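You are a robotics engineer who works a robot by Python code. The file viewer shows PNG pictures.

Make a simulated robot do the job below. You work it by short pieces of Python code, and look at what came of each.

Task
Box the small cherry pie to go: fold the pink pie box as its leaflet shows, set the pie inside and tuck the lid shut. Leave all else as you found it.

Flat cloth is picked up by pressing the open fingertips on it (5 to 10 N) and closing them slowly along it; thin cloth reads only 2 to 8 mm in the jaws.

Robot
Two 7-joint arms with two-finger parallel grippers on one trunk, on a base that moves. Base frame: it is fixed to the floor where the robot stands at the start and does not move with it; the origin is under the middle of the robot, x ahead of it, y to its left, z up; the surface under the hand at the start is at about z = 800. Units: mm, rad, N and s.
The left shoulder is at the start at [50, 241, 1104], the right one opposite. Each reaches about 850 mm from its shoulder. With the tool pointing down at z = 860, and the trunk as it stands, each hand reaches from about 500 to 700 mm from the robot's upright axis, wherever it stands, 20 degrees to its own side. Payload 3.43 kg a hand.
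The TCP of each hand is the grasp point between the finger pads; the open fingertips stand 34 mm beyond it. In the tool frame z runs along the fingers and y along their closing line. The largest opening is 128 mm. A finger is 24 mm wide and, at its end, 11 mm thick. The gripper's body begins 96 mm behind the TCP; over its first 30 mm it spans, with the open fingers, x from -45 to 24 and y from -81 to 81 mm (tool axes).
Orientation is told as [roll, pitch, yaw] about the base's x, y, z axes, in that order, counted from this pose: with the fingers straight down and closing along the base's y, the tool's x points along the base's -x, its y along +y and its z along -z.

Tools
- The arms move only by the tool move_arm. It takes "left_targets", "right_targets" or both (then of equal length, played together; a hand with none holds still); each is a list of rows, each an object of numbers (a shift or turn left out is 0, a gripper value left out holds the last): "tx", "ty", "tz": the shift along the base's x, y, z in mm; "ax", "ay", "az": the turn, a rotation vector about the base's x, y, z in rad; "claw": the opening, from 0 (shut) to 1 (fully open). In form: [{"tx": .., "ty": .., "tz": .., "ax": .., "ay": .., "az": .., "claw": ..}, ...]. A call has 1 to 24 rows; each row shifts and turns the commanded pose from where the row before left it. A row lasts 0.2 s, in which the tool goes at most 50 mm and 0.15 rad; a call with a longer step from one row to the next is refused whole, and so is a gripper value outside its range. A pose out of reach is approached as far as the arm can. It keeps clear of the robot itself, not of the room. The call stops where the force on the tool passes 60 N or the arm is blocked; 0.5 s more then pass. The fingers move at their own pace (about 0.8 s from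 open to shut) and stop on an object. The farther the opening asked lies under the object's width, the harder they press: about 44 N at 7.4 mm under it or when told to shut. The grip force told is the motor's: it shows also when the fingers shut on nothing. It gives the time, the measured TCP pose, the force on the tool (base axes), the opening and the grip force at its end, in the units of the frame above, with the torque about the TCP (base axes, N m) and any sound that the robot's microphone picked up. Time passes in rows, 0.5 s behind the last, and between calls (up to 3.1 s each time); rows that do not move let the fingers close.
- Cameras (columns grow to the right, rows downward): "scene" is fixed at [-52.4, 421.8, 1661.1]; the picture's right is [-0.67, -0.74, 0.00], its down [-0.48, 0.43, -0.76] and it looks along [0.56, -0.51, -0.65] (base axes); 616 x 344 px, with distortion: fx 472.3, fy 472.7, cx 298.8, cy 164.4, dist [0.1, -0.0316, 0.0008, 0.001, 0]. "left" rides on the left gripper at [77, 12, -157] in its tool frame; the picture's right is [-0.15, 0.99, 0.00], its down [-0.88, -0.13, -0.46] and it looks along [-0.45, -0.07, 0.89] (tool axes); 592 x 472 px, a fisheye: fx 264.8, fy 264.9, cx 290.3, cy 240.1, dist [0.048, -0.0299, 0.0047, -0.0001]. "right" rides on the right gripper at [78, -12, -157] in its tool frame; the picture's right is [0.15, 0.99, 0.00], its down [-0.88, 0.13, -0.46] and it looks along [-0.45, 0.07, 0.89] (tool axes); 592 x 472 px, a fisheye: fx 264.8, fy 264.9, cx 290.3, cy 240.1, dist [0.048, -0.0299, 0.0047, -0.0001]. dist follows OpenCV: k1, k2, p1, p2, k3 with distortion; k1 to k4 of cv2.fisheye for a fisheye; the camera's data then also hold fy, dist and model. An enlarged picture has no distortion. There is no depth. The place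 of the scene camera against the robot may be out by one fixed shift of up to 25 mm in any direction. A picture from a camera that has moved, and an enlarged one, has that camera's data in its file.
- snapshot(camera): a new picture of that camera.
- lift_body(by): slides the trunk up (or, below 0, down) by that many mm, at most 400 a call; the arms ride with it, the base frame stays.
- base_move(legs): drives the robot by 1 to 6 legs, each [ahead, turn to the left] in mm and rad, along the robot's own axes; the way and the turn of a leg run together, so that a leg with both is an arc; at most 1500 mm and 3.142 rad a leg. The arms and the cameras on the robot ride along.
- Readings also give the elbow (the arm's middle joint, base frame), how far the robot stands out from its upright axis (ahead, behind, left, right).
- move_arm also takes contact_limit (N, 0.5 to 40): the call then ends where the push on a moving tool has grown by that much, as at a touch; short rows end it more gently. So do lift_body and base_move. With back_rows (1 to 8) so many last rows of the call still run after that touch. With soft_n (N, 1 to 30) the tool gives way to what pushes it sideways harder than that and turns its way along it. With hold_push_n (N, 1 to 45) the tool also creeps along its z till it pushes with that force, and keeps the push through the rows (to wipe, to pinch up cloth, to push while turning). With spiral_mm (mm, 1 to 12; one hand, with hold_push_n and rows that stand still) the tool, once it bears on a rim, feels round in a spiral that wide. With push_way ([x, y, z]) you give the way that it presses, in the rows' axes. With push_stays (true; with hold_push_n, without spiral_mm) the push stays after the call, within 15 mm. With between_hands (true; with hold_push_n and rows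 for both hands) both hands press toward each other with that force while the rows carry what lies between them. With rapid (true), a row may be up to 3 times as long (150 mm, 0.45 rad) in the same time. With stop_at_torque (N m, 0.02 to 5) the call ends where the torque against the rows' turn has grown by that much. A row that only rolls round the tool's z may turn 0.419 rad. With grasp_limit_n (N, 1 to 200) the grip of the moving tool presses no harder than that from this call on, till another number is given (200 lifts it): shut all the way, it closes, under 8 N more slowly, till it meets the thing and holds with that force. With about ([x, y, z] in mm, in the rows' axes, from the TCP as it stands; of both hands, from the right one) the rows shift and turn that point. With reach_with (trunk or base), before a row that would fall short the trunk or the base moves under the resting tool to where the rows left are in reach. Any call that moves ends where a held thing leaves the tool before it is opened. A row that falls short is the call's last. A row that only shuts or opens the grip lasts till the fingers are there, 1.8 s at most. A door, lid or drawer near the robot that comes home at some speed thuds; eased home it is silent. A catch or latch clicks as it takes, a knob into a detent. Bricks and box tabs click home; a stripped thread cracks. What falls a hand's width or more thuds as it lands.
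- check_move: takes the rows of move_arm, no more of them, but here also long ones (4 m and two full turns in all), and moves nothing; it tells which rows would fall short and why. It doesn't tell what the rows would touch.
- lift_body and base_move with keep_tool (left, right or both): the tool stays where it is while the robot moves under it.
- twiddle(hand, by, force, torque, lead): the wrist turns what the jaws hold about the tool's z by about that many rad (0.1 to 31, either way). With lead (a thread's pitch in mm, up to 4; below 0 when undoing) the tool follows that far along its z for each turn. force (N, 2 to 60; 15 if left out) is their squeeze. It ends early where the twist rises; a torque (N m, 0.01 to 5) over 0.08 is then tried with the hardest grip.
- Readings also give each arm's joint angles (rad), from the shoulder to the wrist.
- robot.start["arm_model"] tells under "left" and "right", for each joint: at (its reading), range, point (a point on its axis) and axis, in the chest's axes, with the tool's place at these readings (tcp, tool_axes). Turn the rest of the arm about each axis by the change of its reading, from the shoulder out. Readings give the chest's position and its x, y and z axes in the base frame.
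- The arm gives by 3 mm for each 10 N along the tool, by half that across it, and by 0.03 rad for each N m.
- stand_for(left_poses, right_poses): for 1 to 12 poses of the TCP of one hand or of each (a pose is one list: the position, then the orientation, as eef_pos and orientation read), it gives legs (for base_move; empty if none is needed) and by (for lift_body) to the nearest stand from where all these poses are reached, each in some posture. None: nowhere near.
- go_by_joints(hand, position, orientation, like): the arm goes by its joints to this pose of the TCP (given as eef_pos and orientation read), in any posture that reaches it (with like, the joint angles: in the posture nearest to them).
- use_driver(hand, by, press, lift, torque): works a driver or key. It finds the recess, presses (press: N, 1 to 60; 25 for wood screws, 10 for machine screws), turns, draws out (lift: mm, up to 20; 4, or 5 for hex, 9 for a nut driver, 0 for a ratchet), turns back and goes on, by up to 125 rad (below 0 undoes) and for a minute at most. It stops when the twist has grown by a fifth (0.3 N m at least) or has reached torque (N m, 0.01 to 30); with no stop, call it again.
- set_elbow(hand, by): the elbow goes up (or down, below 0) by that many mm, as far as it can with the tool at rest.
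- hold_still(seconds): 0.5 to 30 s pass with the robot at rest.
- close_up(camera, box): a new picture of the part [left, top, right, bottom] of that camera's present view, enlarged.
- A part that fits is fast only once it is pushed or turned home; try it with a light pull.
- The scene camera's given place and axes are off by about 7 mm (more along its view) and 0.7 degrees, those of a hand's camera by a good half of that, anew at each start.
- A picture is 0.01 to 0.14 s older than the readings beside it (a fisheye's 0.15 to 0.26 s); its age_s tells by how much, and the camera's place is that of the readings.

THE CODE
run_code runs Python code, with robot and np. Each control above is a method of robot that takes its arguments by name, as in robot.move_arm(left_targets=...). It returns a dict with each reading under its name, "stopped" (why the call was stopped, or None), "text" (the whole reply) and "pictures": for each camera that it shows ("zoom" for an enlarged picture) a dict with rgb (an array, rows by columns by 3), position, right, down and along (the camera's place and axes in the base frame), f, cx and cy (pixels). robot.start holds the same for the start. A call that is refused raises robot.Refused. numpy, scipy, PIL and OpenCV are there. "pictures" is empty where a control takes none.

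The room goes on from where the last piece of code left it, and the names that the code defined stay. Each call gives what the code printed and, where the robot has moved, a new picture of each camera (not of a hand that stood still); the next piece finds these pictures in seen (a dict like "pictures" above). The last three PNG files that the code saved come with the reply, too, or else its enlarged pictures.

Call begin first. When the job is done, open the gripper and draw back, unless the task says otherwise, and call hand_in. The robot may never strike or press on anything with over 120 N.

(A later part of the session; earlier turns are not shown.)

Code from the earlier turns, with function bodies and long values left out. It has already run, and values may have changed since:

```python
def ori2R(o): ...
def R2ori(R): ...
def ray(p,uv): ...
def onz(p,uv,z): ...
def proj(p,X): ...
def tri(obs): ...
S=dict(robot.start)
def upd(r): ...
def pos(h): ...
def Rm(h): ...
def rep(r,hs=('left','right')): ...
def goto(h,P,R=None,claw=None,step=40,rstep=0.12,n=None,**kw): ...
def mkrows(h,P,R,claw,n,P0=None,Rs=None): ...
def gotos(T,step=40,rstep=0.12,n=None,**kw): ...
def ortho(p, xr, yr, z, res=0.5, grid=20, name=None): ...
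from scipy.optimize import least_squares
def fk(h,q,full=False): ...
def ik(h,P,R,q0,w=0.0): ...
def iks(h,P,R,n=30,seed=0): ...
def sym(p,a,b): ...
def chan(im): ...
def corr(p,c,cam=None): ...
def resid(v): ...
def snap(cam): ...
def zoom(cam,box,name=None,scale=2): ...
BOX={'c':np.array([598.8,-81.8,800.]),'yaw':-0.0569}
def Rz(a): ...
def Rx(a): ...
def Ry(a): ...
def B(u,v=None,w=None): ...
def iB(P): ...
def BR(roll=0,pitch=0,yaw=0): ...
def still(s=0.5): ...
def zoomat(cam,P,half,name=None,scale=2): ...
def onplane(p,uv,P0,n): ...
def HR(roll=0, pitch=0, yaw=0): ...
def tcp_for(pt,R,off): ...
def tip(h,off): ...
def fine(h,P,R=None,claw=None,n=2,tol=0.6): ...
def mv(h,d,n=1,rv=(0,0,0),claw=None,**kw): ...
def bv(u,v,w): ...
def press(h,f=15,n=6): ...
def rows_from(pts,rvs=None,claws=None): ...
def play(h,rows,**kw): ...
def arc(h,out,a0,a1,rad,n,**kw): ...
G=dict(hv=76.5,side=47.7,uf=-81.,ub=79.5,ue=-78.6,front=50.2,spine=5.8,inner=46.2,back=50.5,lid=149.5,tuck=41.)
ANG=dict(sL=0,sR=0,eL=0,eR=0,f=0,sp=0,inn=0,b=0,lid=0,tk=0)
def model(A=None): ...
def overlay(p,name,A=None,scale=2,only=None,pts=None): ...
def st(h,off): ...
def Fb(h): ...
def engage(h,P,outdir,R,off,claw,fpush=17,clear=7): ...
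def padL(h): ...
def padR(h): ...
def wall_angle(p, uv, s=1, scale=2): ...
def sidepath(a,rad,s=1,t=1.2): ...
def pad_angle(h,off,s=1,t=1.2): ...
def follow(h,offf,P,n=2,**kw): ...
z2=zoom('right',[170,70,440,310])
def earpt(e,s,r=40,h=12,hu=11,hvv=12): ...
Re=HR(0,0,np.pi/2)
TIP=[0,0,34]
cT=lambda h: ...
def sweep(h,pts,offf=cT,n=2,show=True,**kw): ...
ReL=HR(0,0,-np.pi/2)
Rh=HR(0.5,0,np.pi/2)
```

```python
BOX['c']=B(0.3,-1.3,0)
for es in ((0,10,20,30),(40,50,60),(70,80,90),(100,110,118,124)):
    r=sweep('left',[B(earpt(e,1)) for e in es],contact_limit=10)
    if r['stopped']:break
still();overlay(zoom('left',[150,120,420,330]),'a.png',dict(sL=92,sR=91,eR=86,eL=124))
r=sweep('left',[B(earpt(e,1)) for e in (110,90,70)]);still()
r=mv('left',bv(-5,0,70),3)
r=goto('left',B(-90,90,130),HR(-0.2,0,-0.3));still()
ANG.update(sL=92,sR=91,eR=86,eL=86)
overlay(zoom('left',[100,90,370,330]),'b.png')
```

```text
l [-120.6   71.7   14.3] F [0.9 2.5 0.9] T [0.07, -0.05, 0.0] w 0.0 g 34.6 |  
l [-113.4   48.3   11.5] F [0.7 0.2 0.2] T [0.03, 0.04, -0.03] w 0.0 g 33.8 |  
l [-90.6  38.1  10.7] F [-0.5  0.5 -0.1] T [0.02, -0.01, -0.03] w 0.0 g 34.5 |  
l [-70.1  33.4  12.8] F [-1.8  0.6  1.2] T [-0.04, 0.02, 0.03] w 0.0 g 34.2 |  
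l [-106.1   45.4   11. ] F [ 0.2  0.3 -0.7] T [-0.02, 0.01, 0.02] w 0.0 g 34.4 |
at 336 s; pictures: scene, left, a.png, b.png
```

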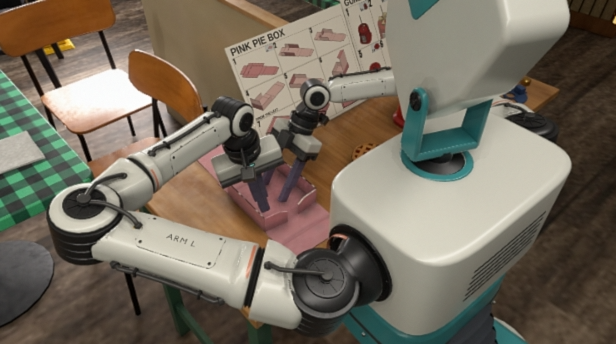

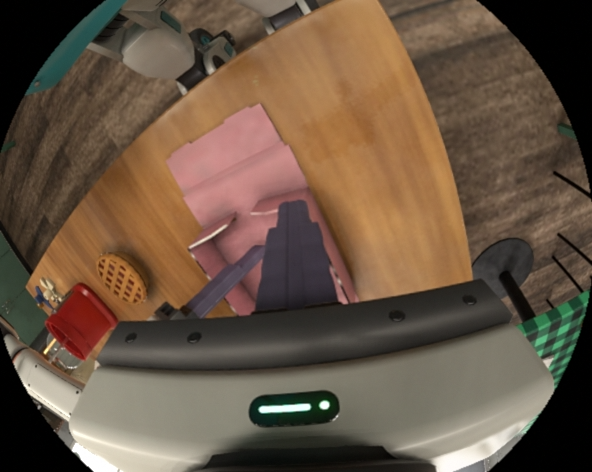

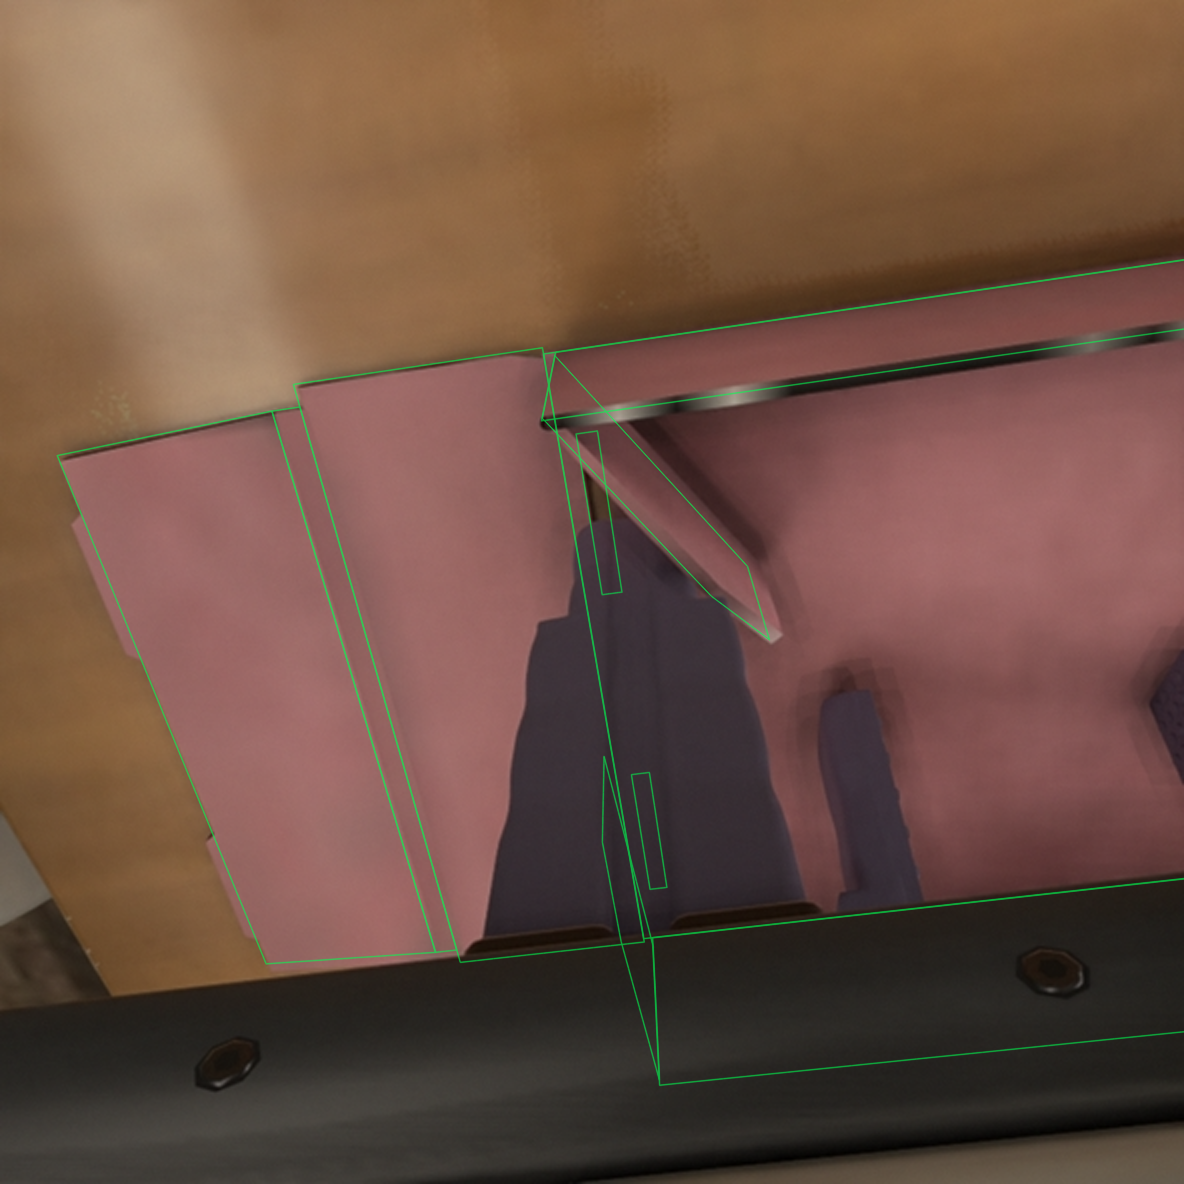

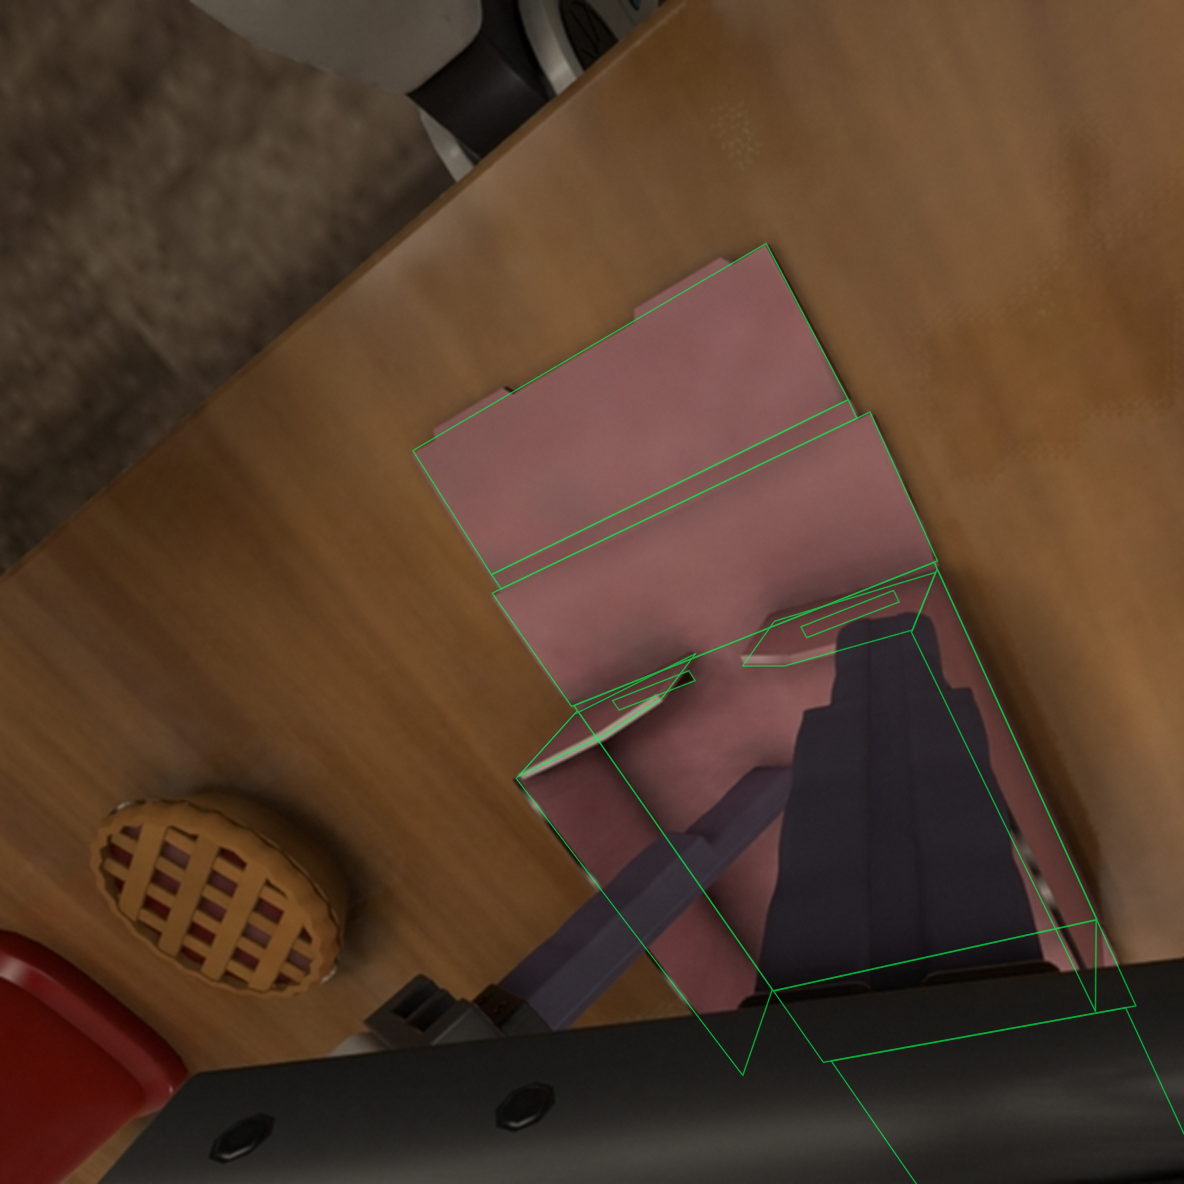

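```python
r=goto('left',B(-60,130,150),HR(-0.2,0,-0.3))
p0=tip('right',[12,0,34]);print(S['right_orientation'])
d=bv(-88,0,0)/22
r=upd(robot.move_arm(right_targets=[{'tx':float(d[0]),'ty':float(d[1])}]*22,hold_push_n=7,push_way=[0,0,-1],push_stays=True));st('right',[12,0,34]);print(S['right_orientation'])
BOX['c']=BOX['c']+np.r_[(tip('right',[12,0,34])-p0)[:2],0]
still()
overlay(snap('left'),'a.png');overlay(zoom('scene',[190,140,380,300]),'b.png')
```

```text
[-0.003, -0.504, 1.516]
r [-76.7 -21.5   2.2] F [ 2.1 -0.2  7.1] T [0.03, 0.01, 0.01] w 64.1 g 0.1 |  
[-0.004, -0.501, 1.514]
at 342 s; pictures: scene, right, left, a.png, b.png
```

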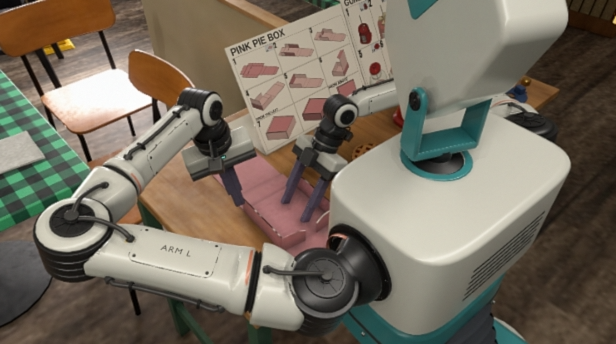

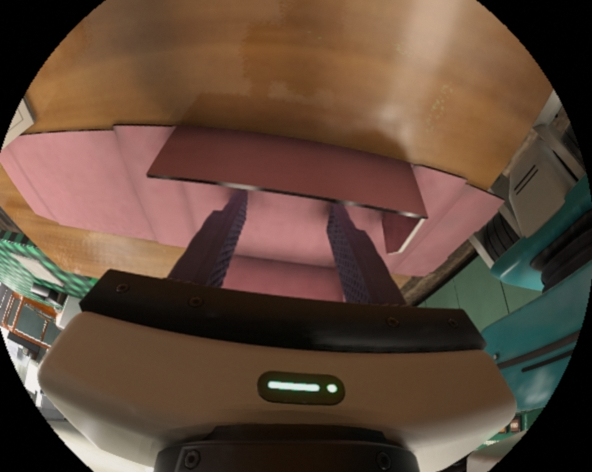

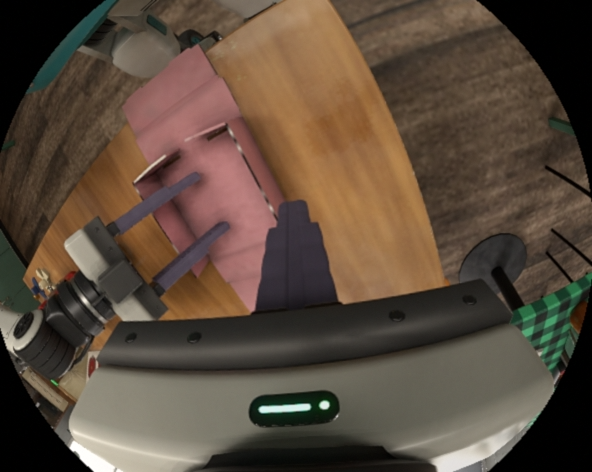

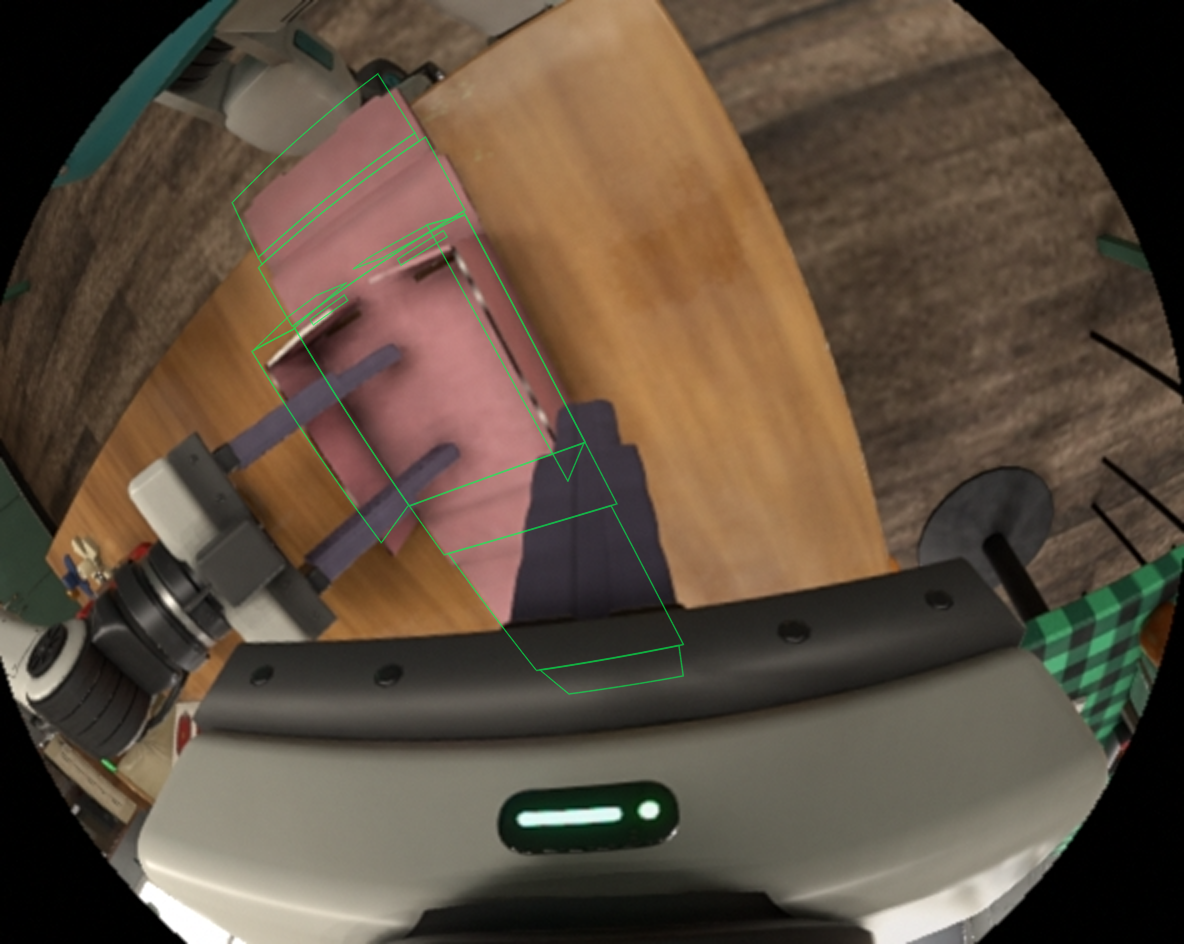

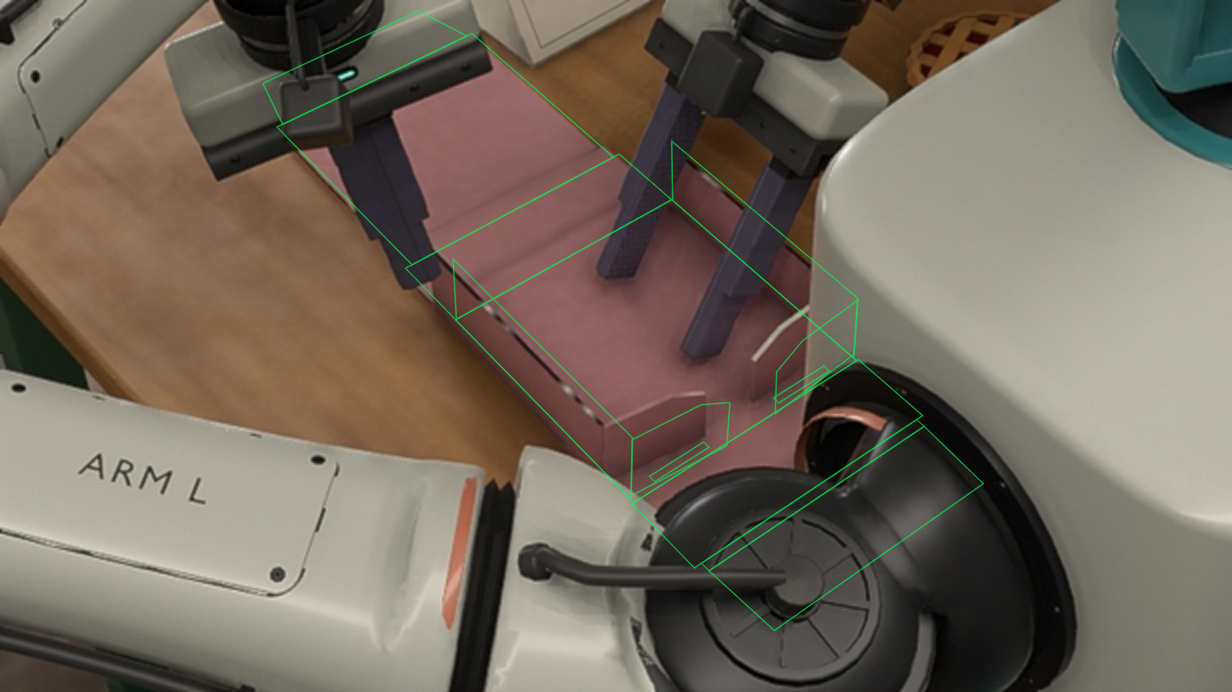

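```python
d=bv(-17,0,0)/8
r=upd(robot.move_arm(right_targets=[{'tx':float(d[0]),'ty':float(d[1])}]*8,hold_push_n=7,push_way=[0,0,-1],push_stays=True));st('right',[12,0,34])
r=mv('right',[0,0,100],5)
r=gotos({'right':(B(60,-130,170),None,None),'left':(B(60,130,170),None,None)})
r=upd(robot.base_move(legs=[[-100,0]]));print(S['robot x, y, heading'])
r=gotos({'right':(B(0,-170,170),None,None),'left':(B(0,60,150),HR(0,0,0),1.0)});still()
z=zoom('left',[130,60,400,300]);overlay(z,'a.png')
```

```text
r [ -6.2 -18.9   3.5] F [ 2.  -1.1  7.1] T [0.02, 0.09, 0.01] w 64.1 g 0.0 |  
[23.0, -64.0, -0.045]
at 351 s; pictures: scene, right, left, a.png
```

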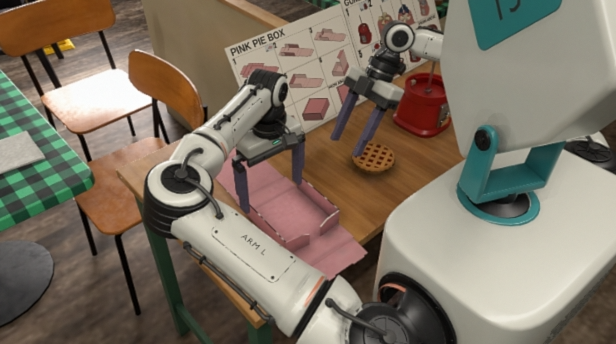

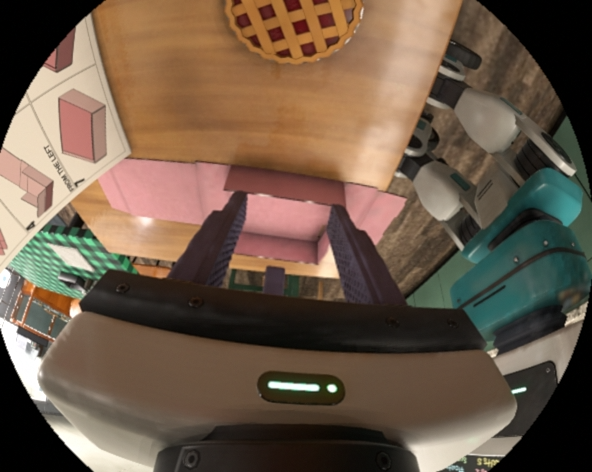

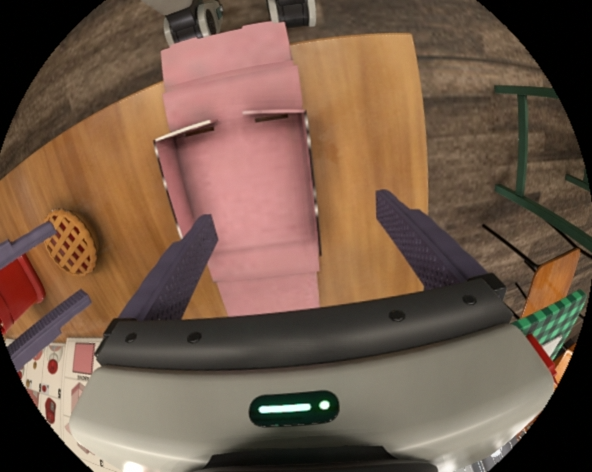

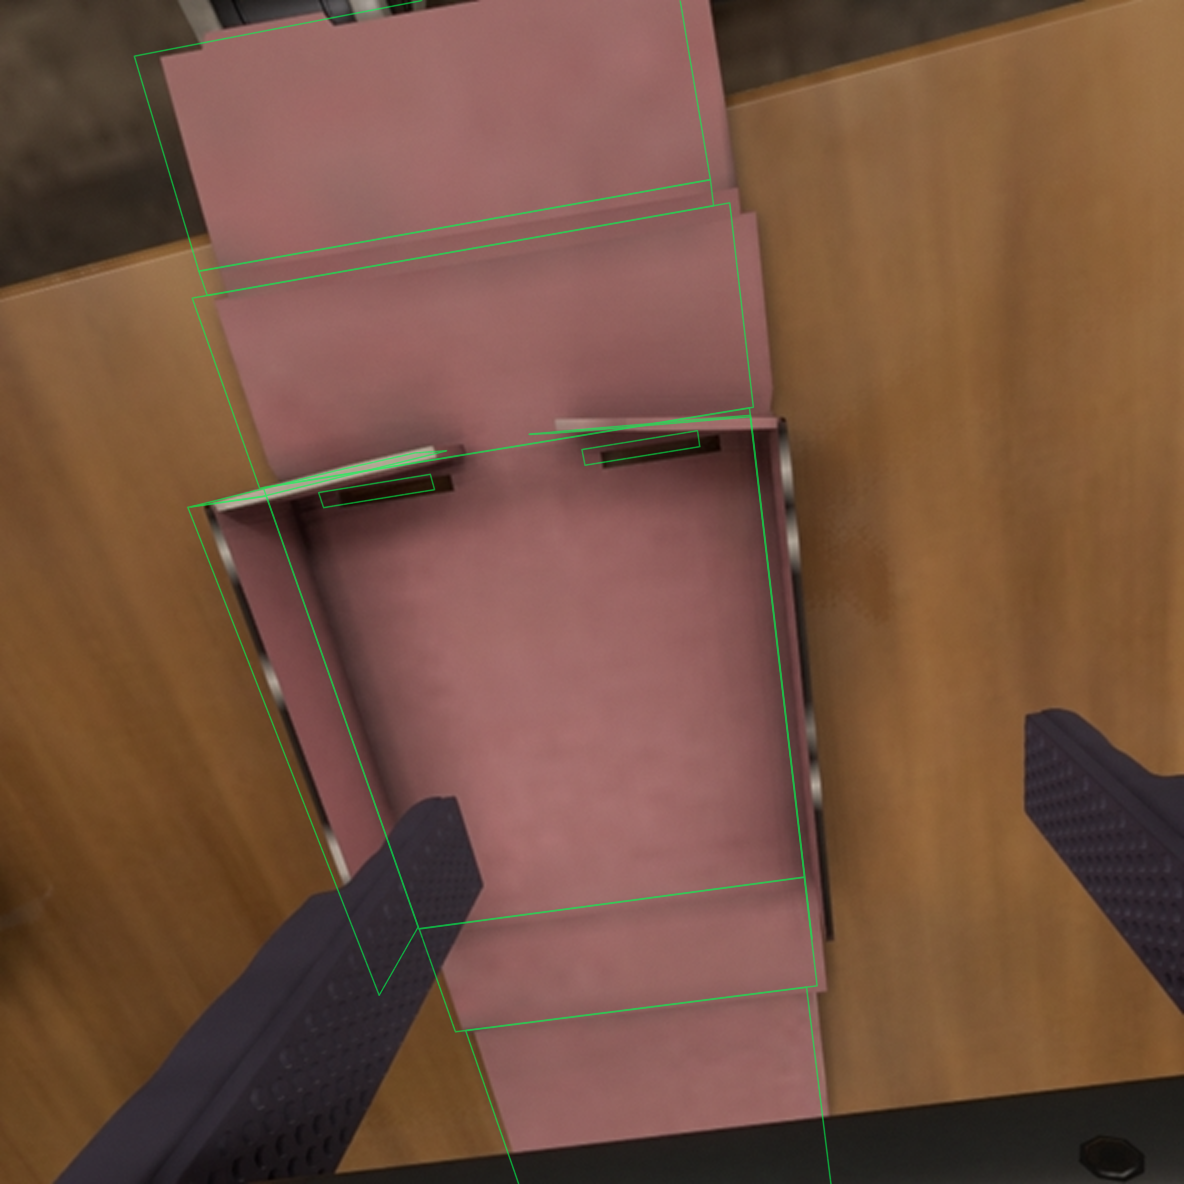

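```python
def fitbox(corrs,scale=2):
    def f(v):
        BOX['c']=np.array([v[0],v[1],800.]);BOX['yaw']=v[2]
        return np.concatenate([proj(p,B(np.array(X,float)))[0]-((np.array(uv)+0.5)/scale-0.5) for p,X,uv in corrs])
    s=least_squares(f,[*BOX['c'][:2],BOX['yaw']],x_scale=[1,1,0.01]);e=f(s.x);print(BOX,e.round(1))
M=model()
fitbox([(z,M['inner'][2],(160,58)),(z,M['front'][2],(216,302)),(z,M['front'][1],(756,212)),(z,M['back'][1],(826,990)),(z,[-72.8,24,2],(603,468)),(z,[-72.8,60,2],(721,450)),(z,[-72.8,-24,2],(454,490))])
overlay(z,'a.png');print('table edge',iB(onz(z,np.array([[0,300],[205,246],[730,106],[1130,5]])/2,800)))
q=np.array(S['left_joint angles']);W=50
for (u,hh,t) in((-190,-15,0.35),(-190,-15,0.5),(-150,40,0.5),(-110,50,0.5),(-83,40,0.5),(-83,90,0.2),(-40,80,0.2),(-83,10,0),(-83,10,-0.3)):
    R=HR(0,-t,-np.pi/2);P=tcp_for(B(u,8,hh),R,[0,-W/2,34]);q,e=ik('left',P,R,q,0.3);print(u,hh,t,q,round(e,1),fk('left',q,True)[2][[3,5]].round(0).tolist())
```

```text
{'c': array([516.016, -73.534, 800.   ]), 'yaw': np.float64(-0.06571403662443905)} [ 0.8 -0.2 -0.4 -1.4 -1.2 -0.9  0.7 -0.3  0.9  0.7 -0.7  1.   0.1  1.2]
table edge [[-139.411 -139.571    0.   ]
 [-143.793  -76.326    0.   ]
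 [-154.586   74.425    0.   ]
 [-160.997  179.488    0.   ]]
-190 -15 0.35 [ 1.772  0.173 -1.95   2.296  1.182 -1.37   0.602] 0.0 [[393.0, 195.0, 1162.0], [258.0, -49.0, 1047.0]]
-190 -15 0.5 [ 1.765  0.076 -1.993  2.369  1.034 -1.492  0.792] 0.0 [[394.0, 165.0, 1160.0], [220.0, -46.0, 1034.0]]
-150 40 0.5 [ 1.878  0.203 -1.862  2.314  1.202 -1.455  0.572] 0.0 [[384.0, 204.0, 1195.0], [260.0, -49.0, 1089.0]]
-110 50 0.5 [ 1.891  0.258 -1.862  2.211  1.222 -1.404  0.42 ] 0.0 [[381.0, 221.0, 1198.0], [300.0, -51.0, 1099.0]]
-83 40 0.5 [ 1.866  0.271 -1.894  2.132  1.192 -1.358  0.346] 0.0 [[383.0, 225.0, 1190.0], [327.0, -53.0, 1089.0]]
-83 90 0.2 [ 1.85   0.325 -1.7    1.861  1.613 -1.446 -0.06 ] 0.0 [[380.0, 240.0, 1188.0], [405.0, -58.0, 1160.0]]
-40 80 0.2 [ 1.813  0.297 -1.722  1.703  1.593 -1.424 -0.188] 0.0 [[385.0, 232.0, 1177.0], [448.0, -61.0, 1150.0]]
-83 10 0 [ 1.665  0.282 -1.771  1.663  1.647 -1.39  -0.224] 0.0 [[392.0, 227.0, 1132.0], [459.0, -62.0, 1080.0]]
-83 10 -0.3 [ 1.559  0.183 -1.709  1.285  1.863 -1.577 -0.506] 0.0 [[397.0, 196.0, 1101.0], [537.0, -67.0, 1061.0]]
at 351 s; pictures: a.png
```

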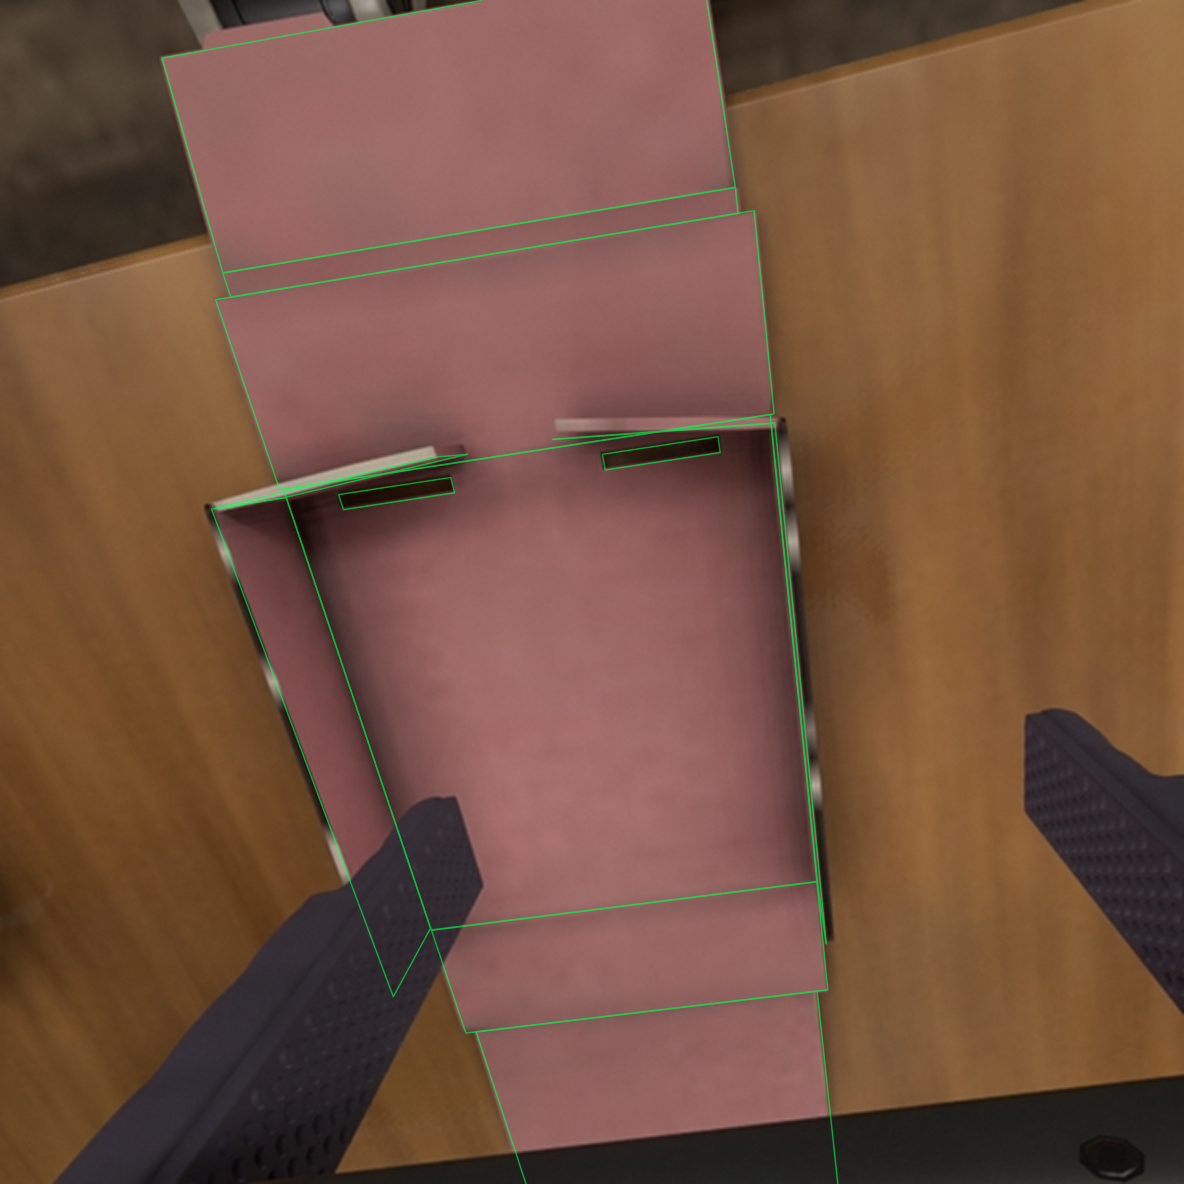

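```python
Rh=HR(0.55,0,np.pi/2)
r=goto('left',B(-170,60,150),HR(0,-0.4,-np.pi/2),40/128);st('left',TIP)
r=goto('right',tcp_for(B(40,-28,100),Rh,[12,0,34]),Rh,40/128)
r=goto('right',tcp_for(B(40,-28,10),Rh,[12,0,34]),Rh,40/128)
r=mv('right',[0,0,-14],14,contact_limit=3);st('right',[12,0,34])
r=press('right',25,8);st('right',[12,0,34])
lead=lambda h:[0,S[h+'_gripper_width']/2+11,34]
Rf=HR(0,-0.4,-np.pi/2)
r=goto('left',tcp_for(B(-196,10,40),Rf,lead('left')),Rf);st('left',lead('left'))
r=goto('left',tcp_for(B(-196,10,-20),Rf,lead('left')),Rf,step=15,contact_limit=6);still();st('left',lead('left'))
overlay(snap('left'),'a.png')
```

```text
l [-156.7   58.4  118.7] F [ 0.1 -0.2  0.7] T [-0.01, 0.02, -0.03] w 39.8 g 0.0 |  
r [ 40.2 -28.5   2.1] F [-0.3  0.8  0.8] T [0.01, 0.07, -0.04] w 40.4 g 0.0 | stopped in row 10 (right hand): the forc 
r [ 41.1 -28.9   3.6] F [-4.4 -4.8 23.8] T [0.08, 0.3, 0.06] w 40.6 g 0.9 |  
l [-175.    25.9   66.6] F [ 0.8  0.2 -0.6] T [-0.01, -0.02, 0.01] w 39.8 g 0.1 |  left hand out of reach, approached as far as the arm can: row 3 (row 3: the arm would meet the robot's body; short by 4.0 mm and 0.0 rad)
l [-176.6   24.2   60.1] F [-0.4  0.6 -0.5] T [0.0, 0.0, 0.03] w 39.8 g 0.1 |
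at 364 s; pictures: scene, right, left, a.png
```

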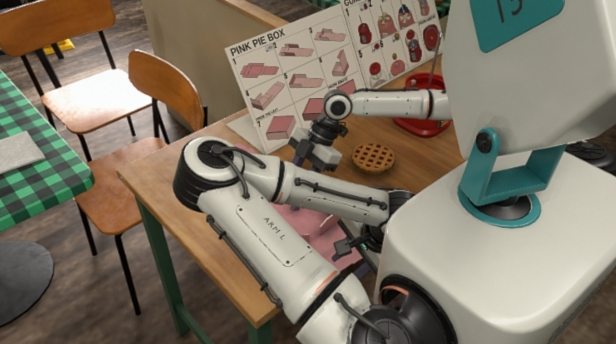

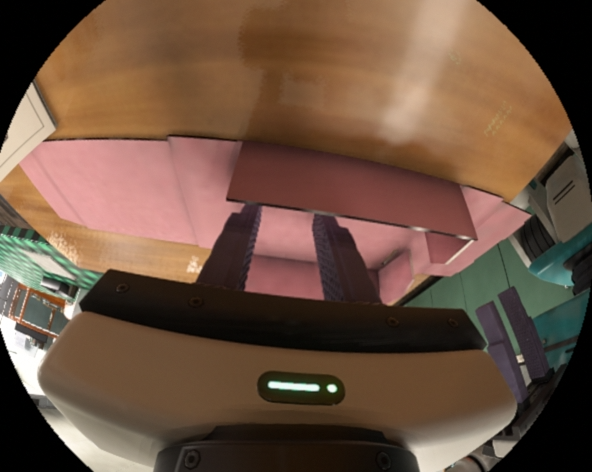

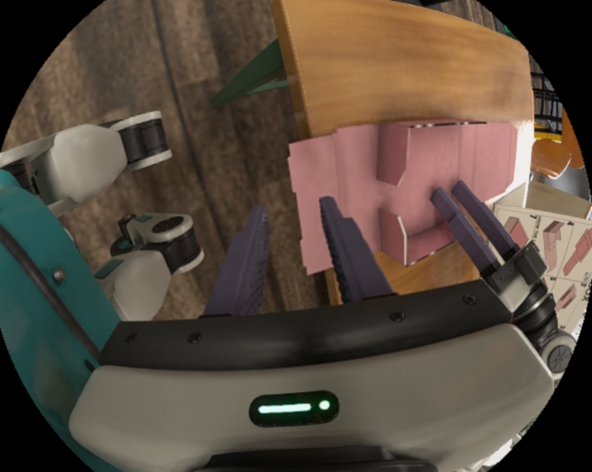

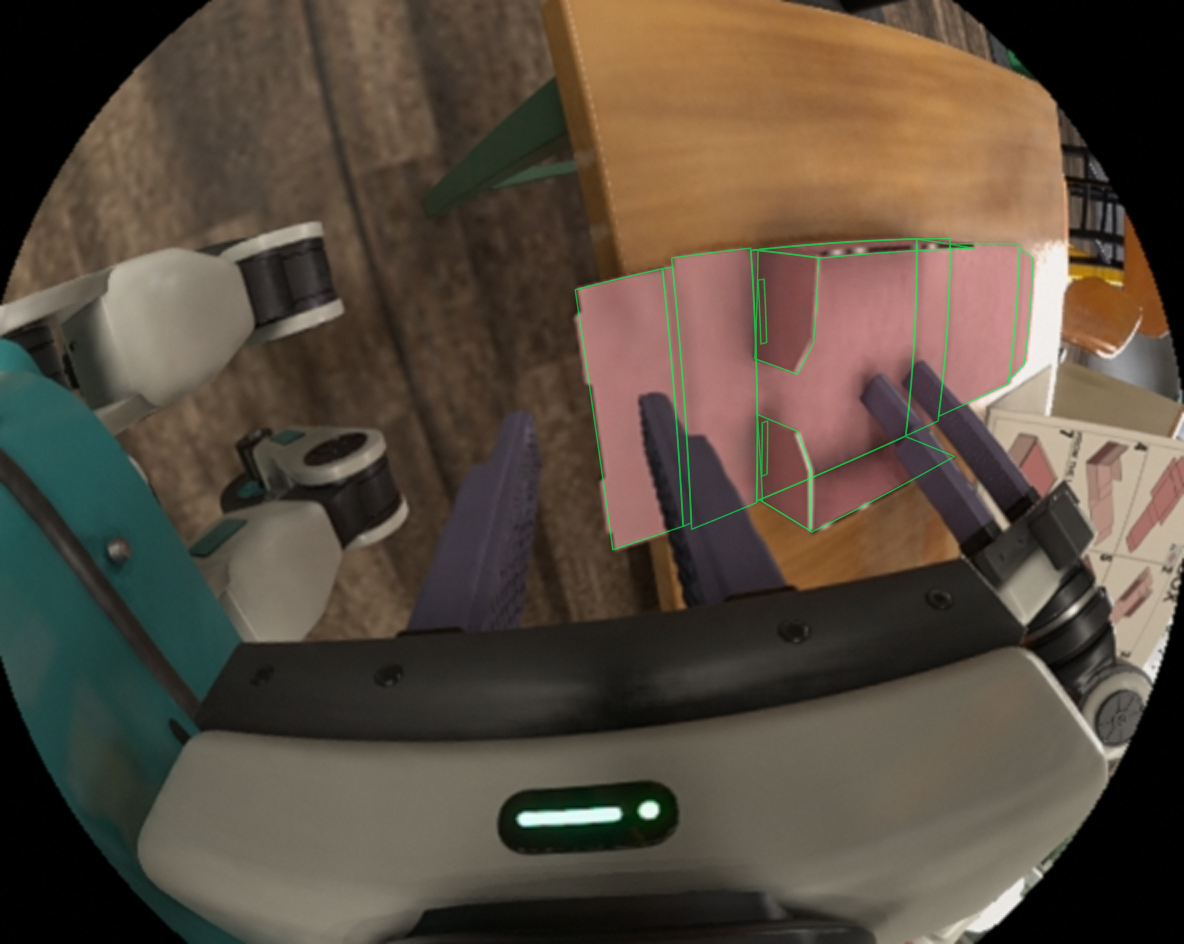

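```python
Rf=HR(0,-0.3,-np.pi/2)
r=goto('left',tcp_for(B(-180,20,60),Rf,[0,11,34]),Rf,0);still();st('left',lead('left'))
r=goto('left',tcp_for(B(-194,8,30),Rf,[0,11,34]),Rf,step=15);still();st('left',lead('left'))
if iB(tip('left',lead('left')))[0]<-190:
    r=goto('left',tcp_for(B(-194,8,-20),Rf,[0,11,34]),Rf,step=10,contact_limit=5);still();st('left',lead('left'))
overlay(snap('left'),'a.png')
```

```text
l [-180.8   21.2   61. ] F [ 0.6 -0.2 -0.2] T [0.01, -0.02, -0.01] w 0.0 g 34.1 |  
l [-194.4    7.1   29.3] F [ 0.  -0.3  0.5] T [0.0, -0.01, 0.02] w 0.0 g 33.7 |  
l [-192.4    7.8  -21.4] F [ 0.2  0.3 -0.9] T [0.0, -0.02, 0.0] w 0.0 g 34.8 |
at 369 s; pictures: scene, left, a.png
```

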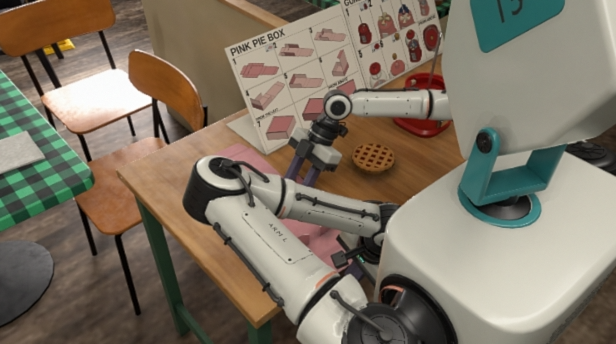

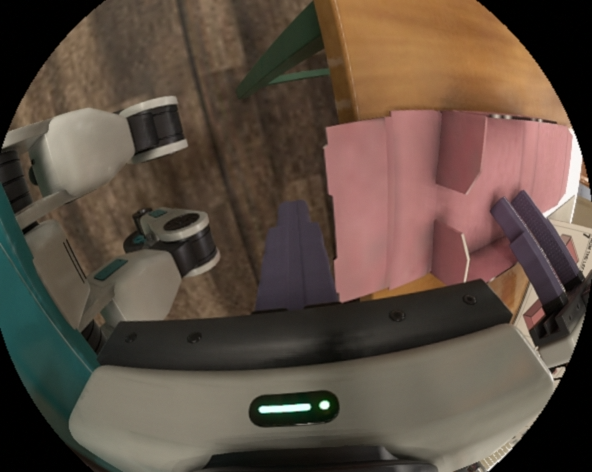

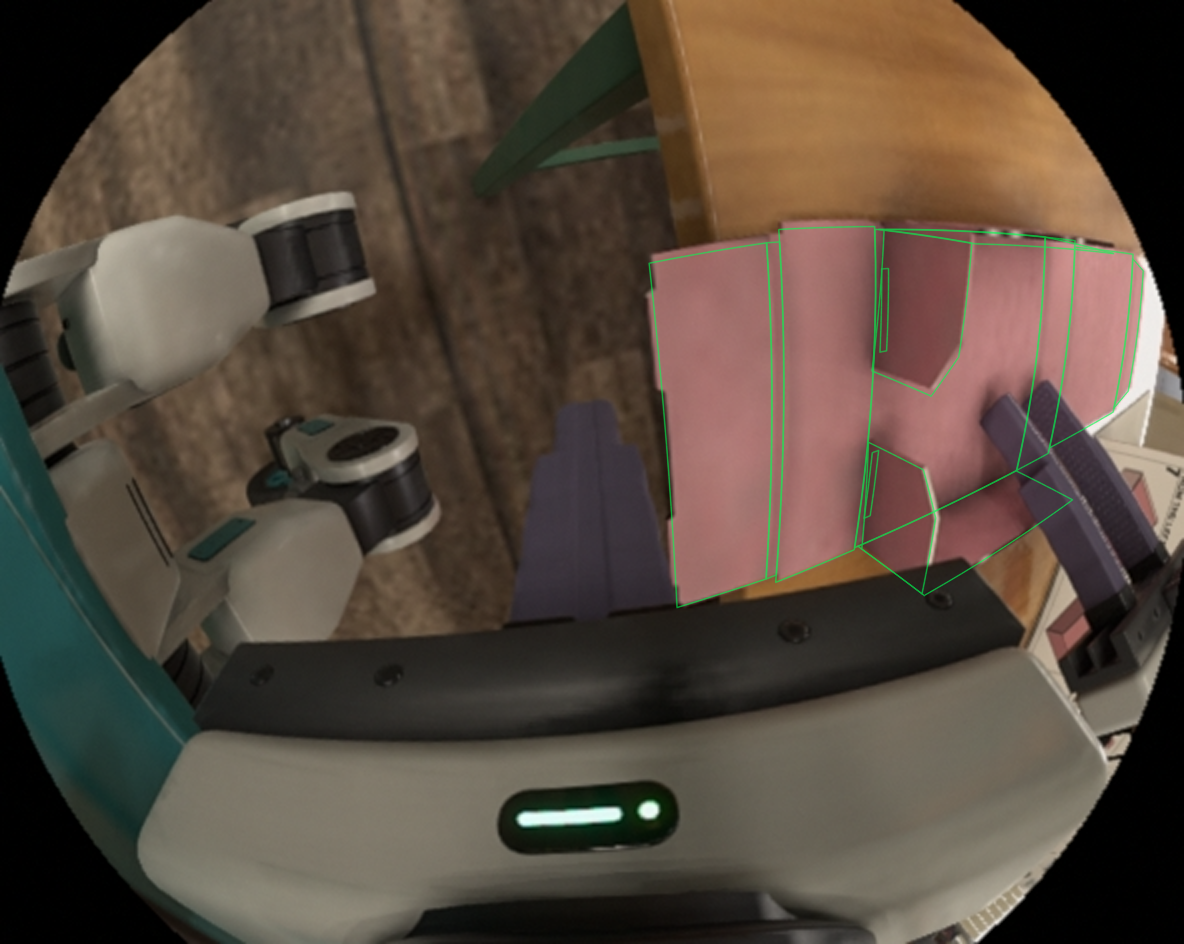

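```python
def Epath(th,L,d=21):
    th=np.radians(th);return np.array([-81-L*np.cos(th)+d*np.sin(0.3),8,1+L*np.sin(th)-d*np.cos(0.3)])
r=sweep('left',[B(-180,8,-20),B(-174.5,8,-19)],lead,contact_limit=8)
for seg in (((4,99),(8,98.5),(12,98)),((16,97),(20,96.5),(25,96)),((30,95),(35,94.5),(40,94))):
    r=sweep('left',[B(Epath(*s)) for s in seg],lead,contact_limit=12)
    if r['stopped']:break
still();overlay(snap('left'),'a.png',dict(f=30,sp=15,inn=15));overlay(zoom('right',[340,120,560,330]),'b.png',dict(f=30,sp=15,inn=15))
```

```text
l [-176.3    6.7  -18.5] F [-1.4 -0.7  1. ] T [0.0, 0.03, -0.04] w 0.0 g 34.5 |  
l [-171.7    7.7    2.2] F [-4.  -0.1  0.2] T [-0.02, 0.04, -0.06] w 0.0 g 34.0 |  
l [-162.5    9.8   22.2] F [-5.8 -1.   1.5] T [-0.02, 0.04, -0.08] w 0.0 g 33.6 |  
l [-144.8    7.9   40.7] F [-4.   1.6  2. ] T [-0.03, 0.07, -0.02] w 0.0 g 33.7 |
at 376 s; pictures: scene, left, a.png, b.png
```

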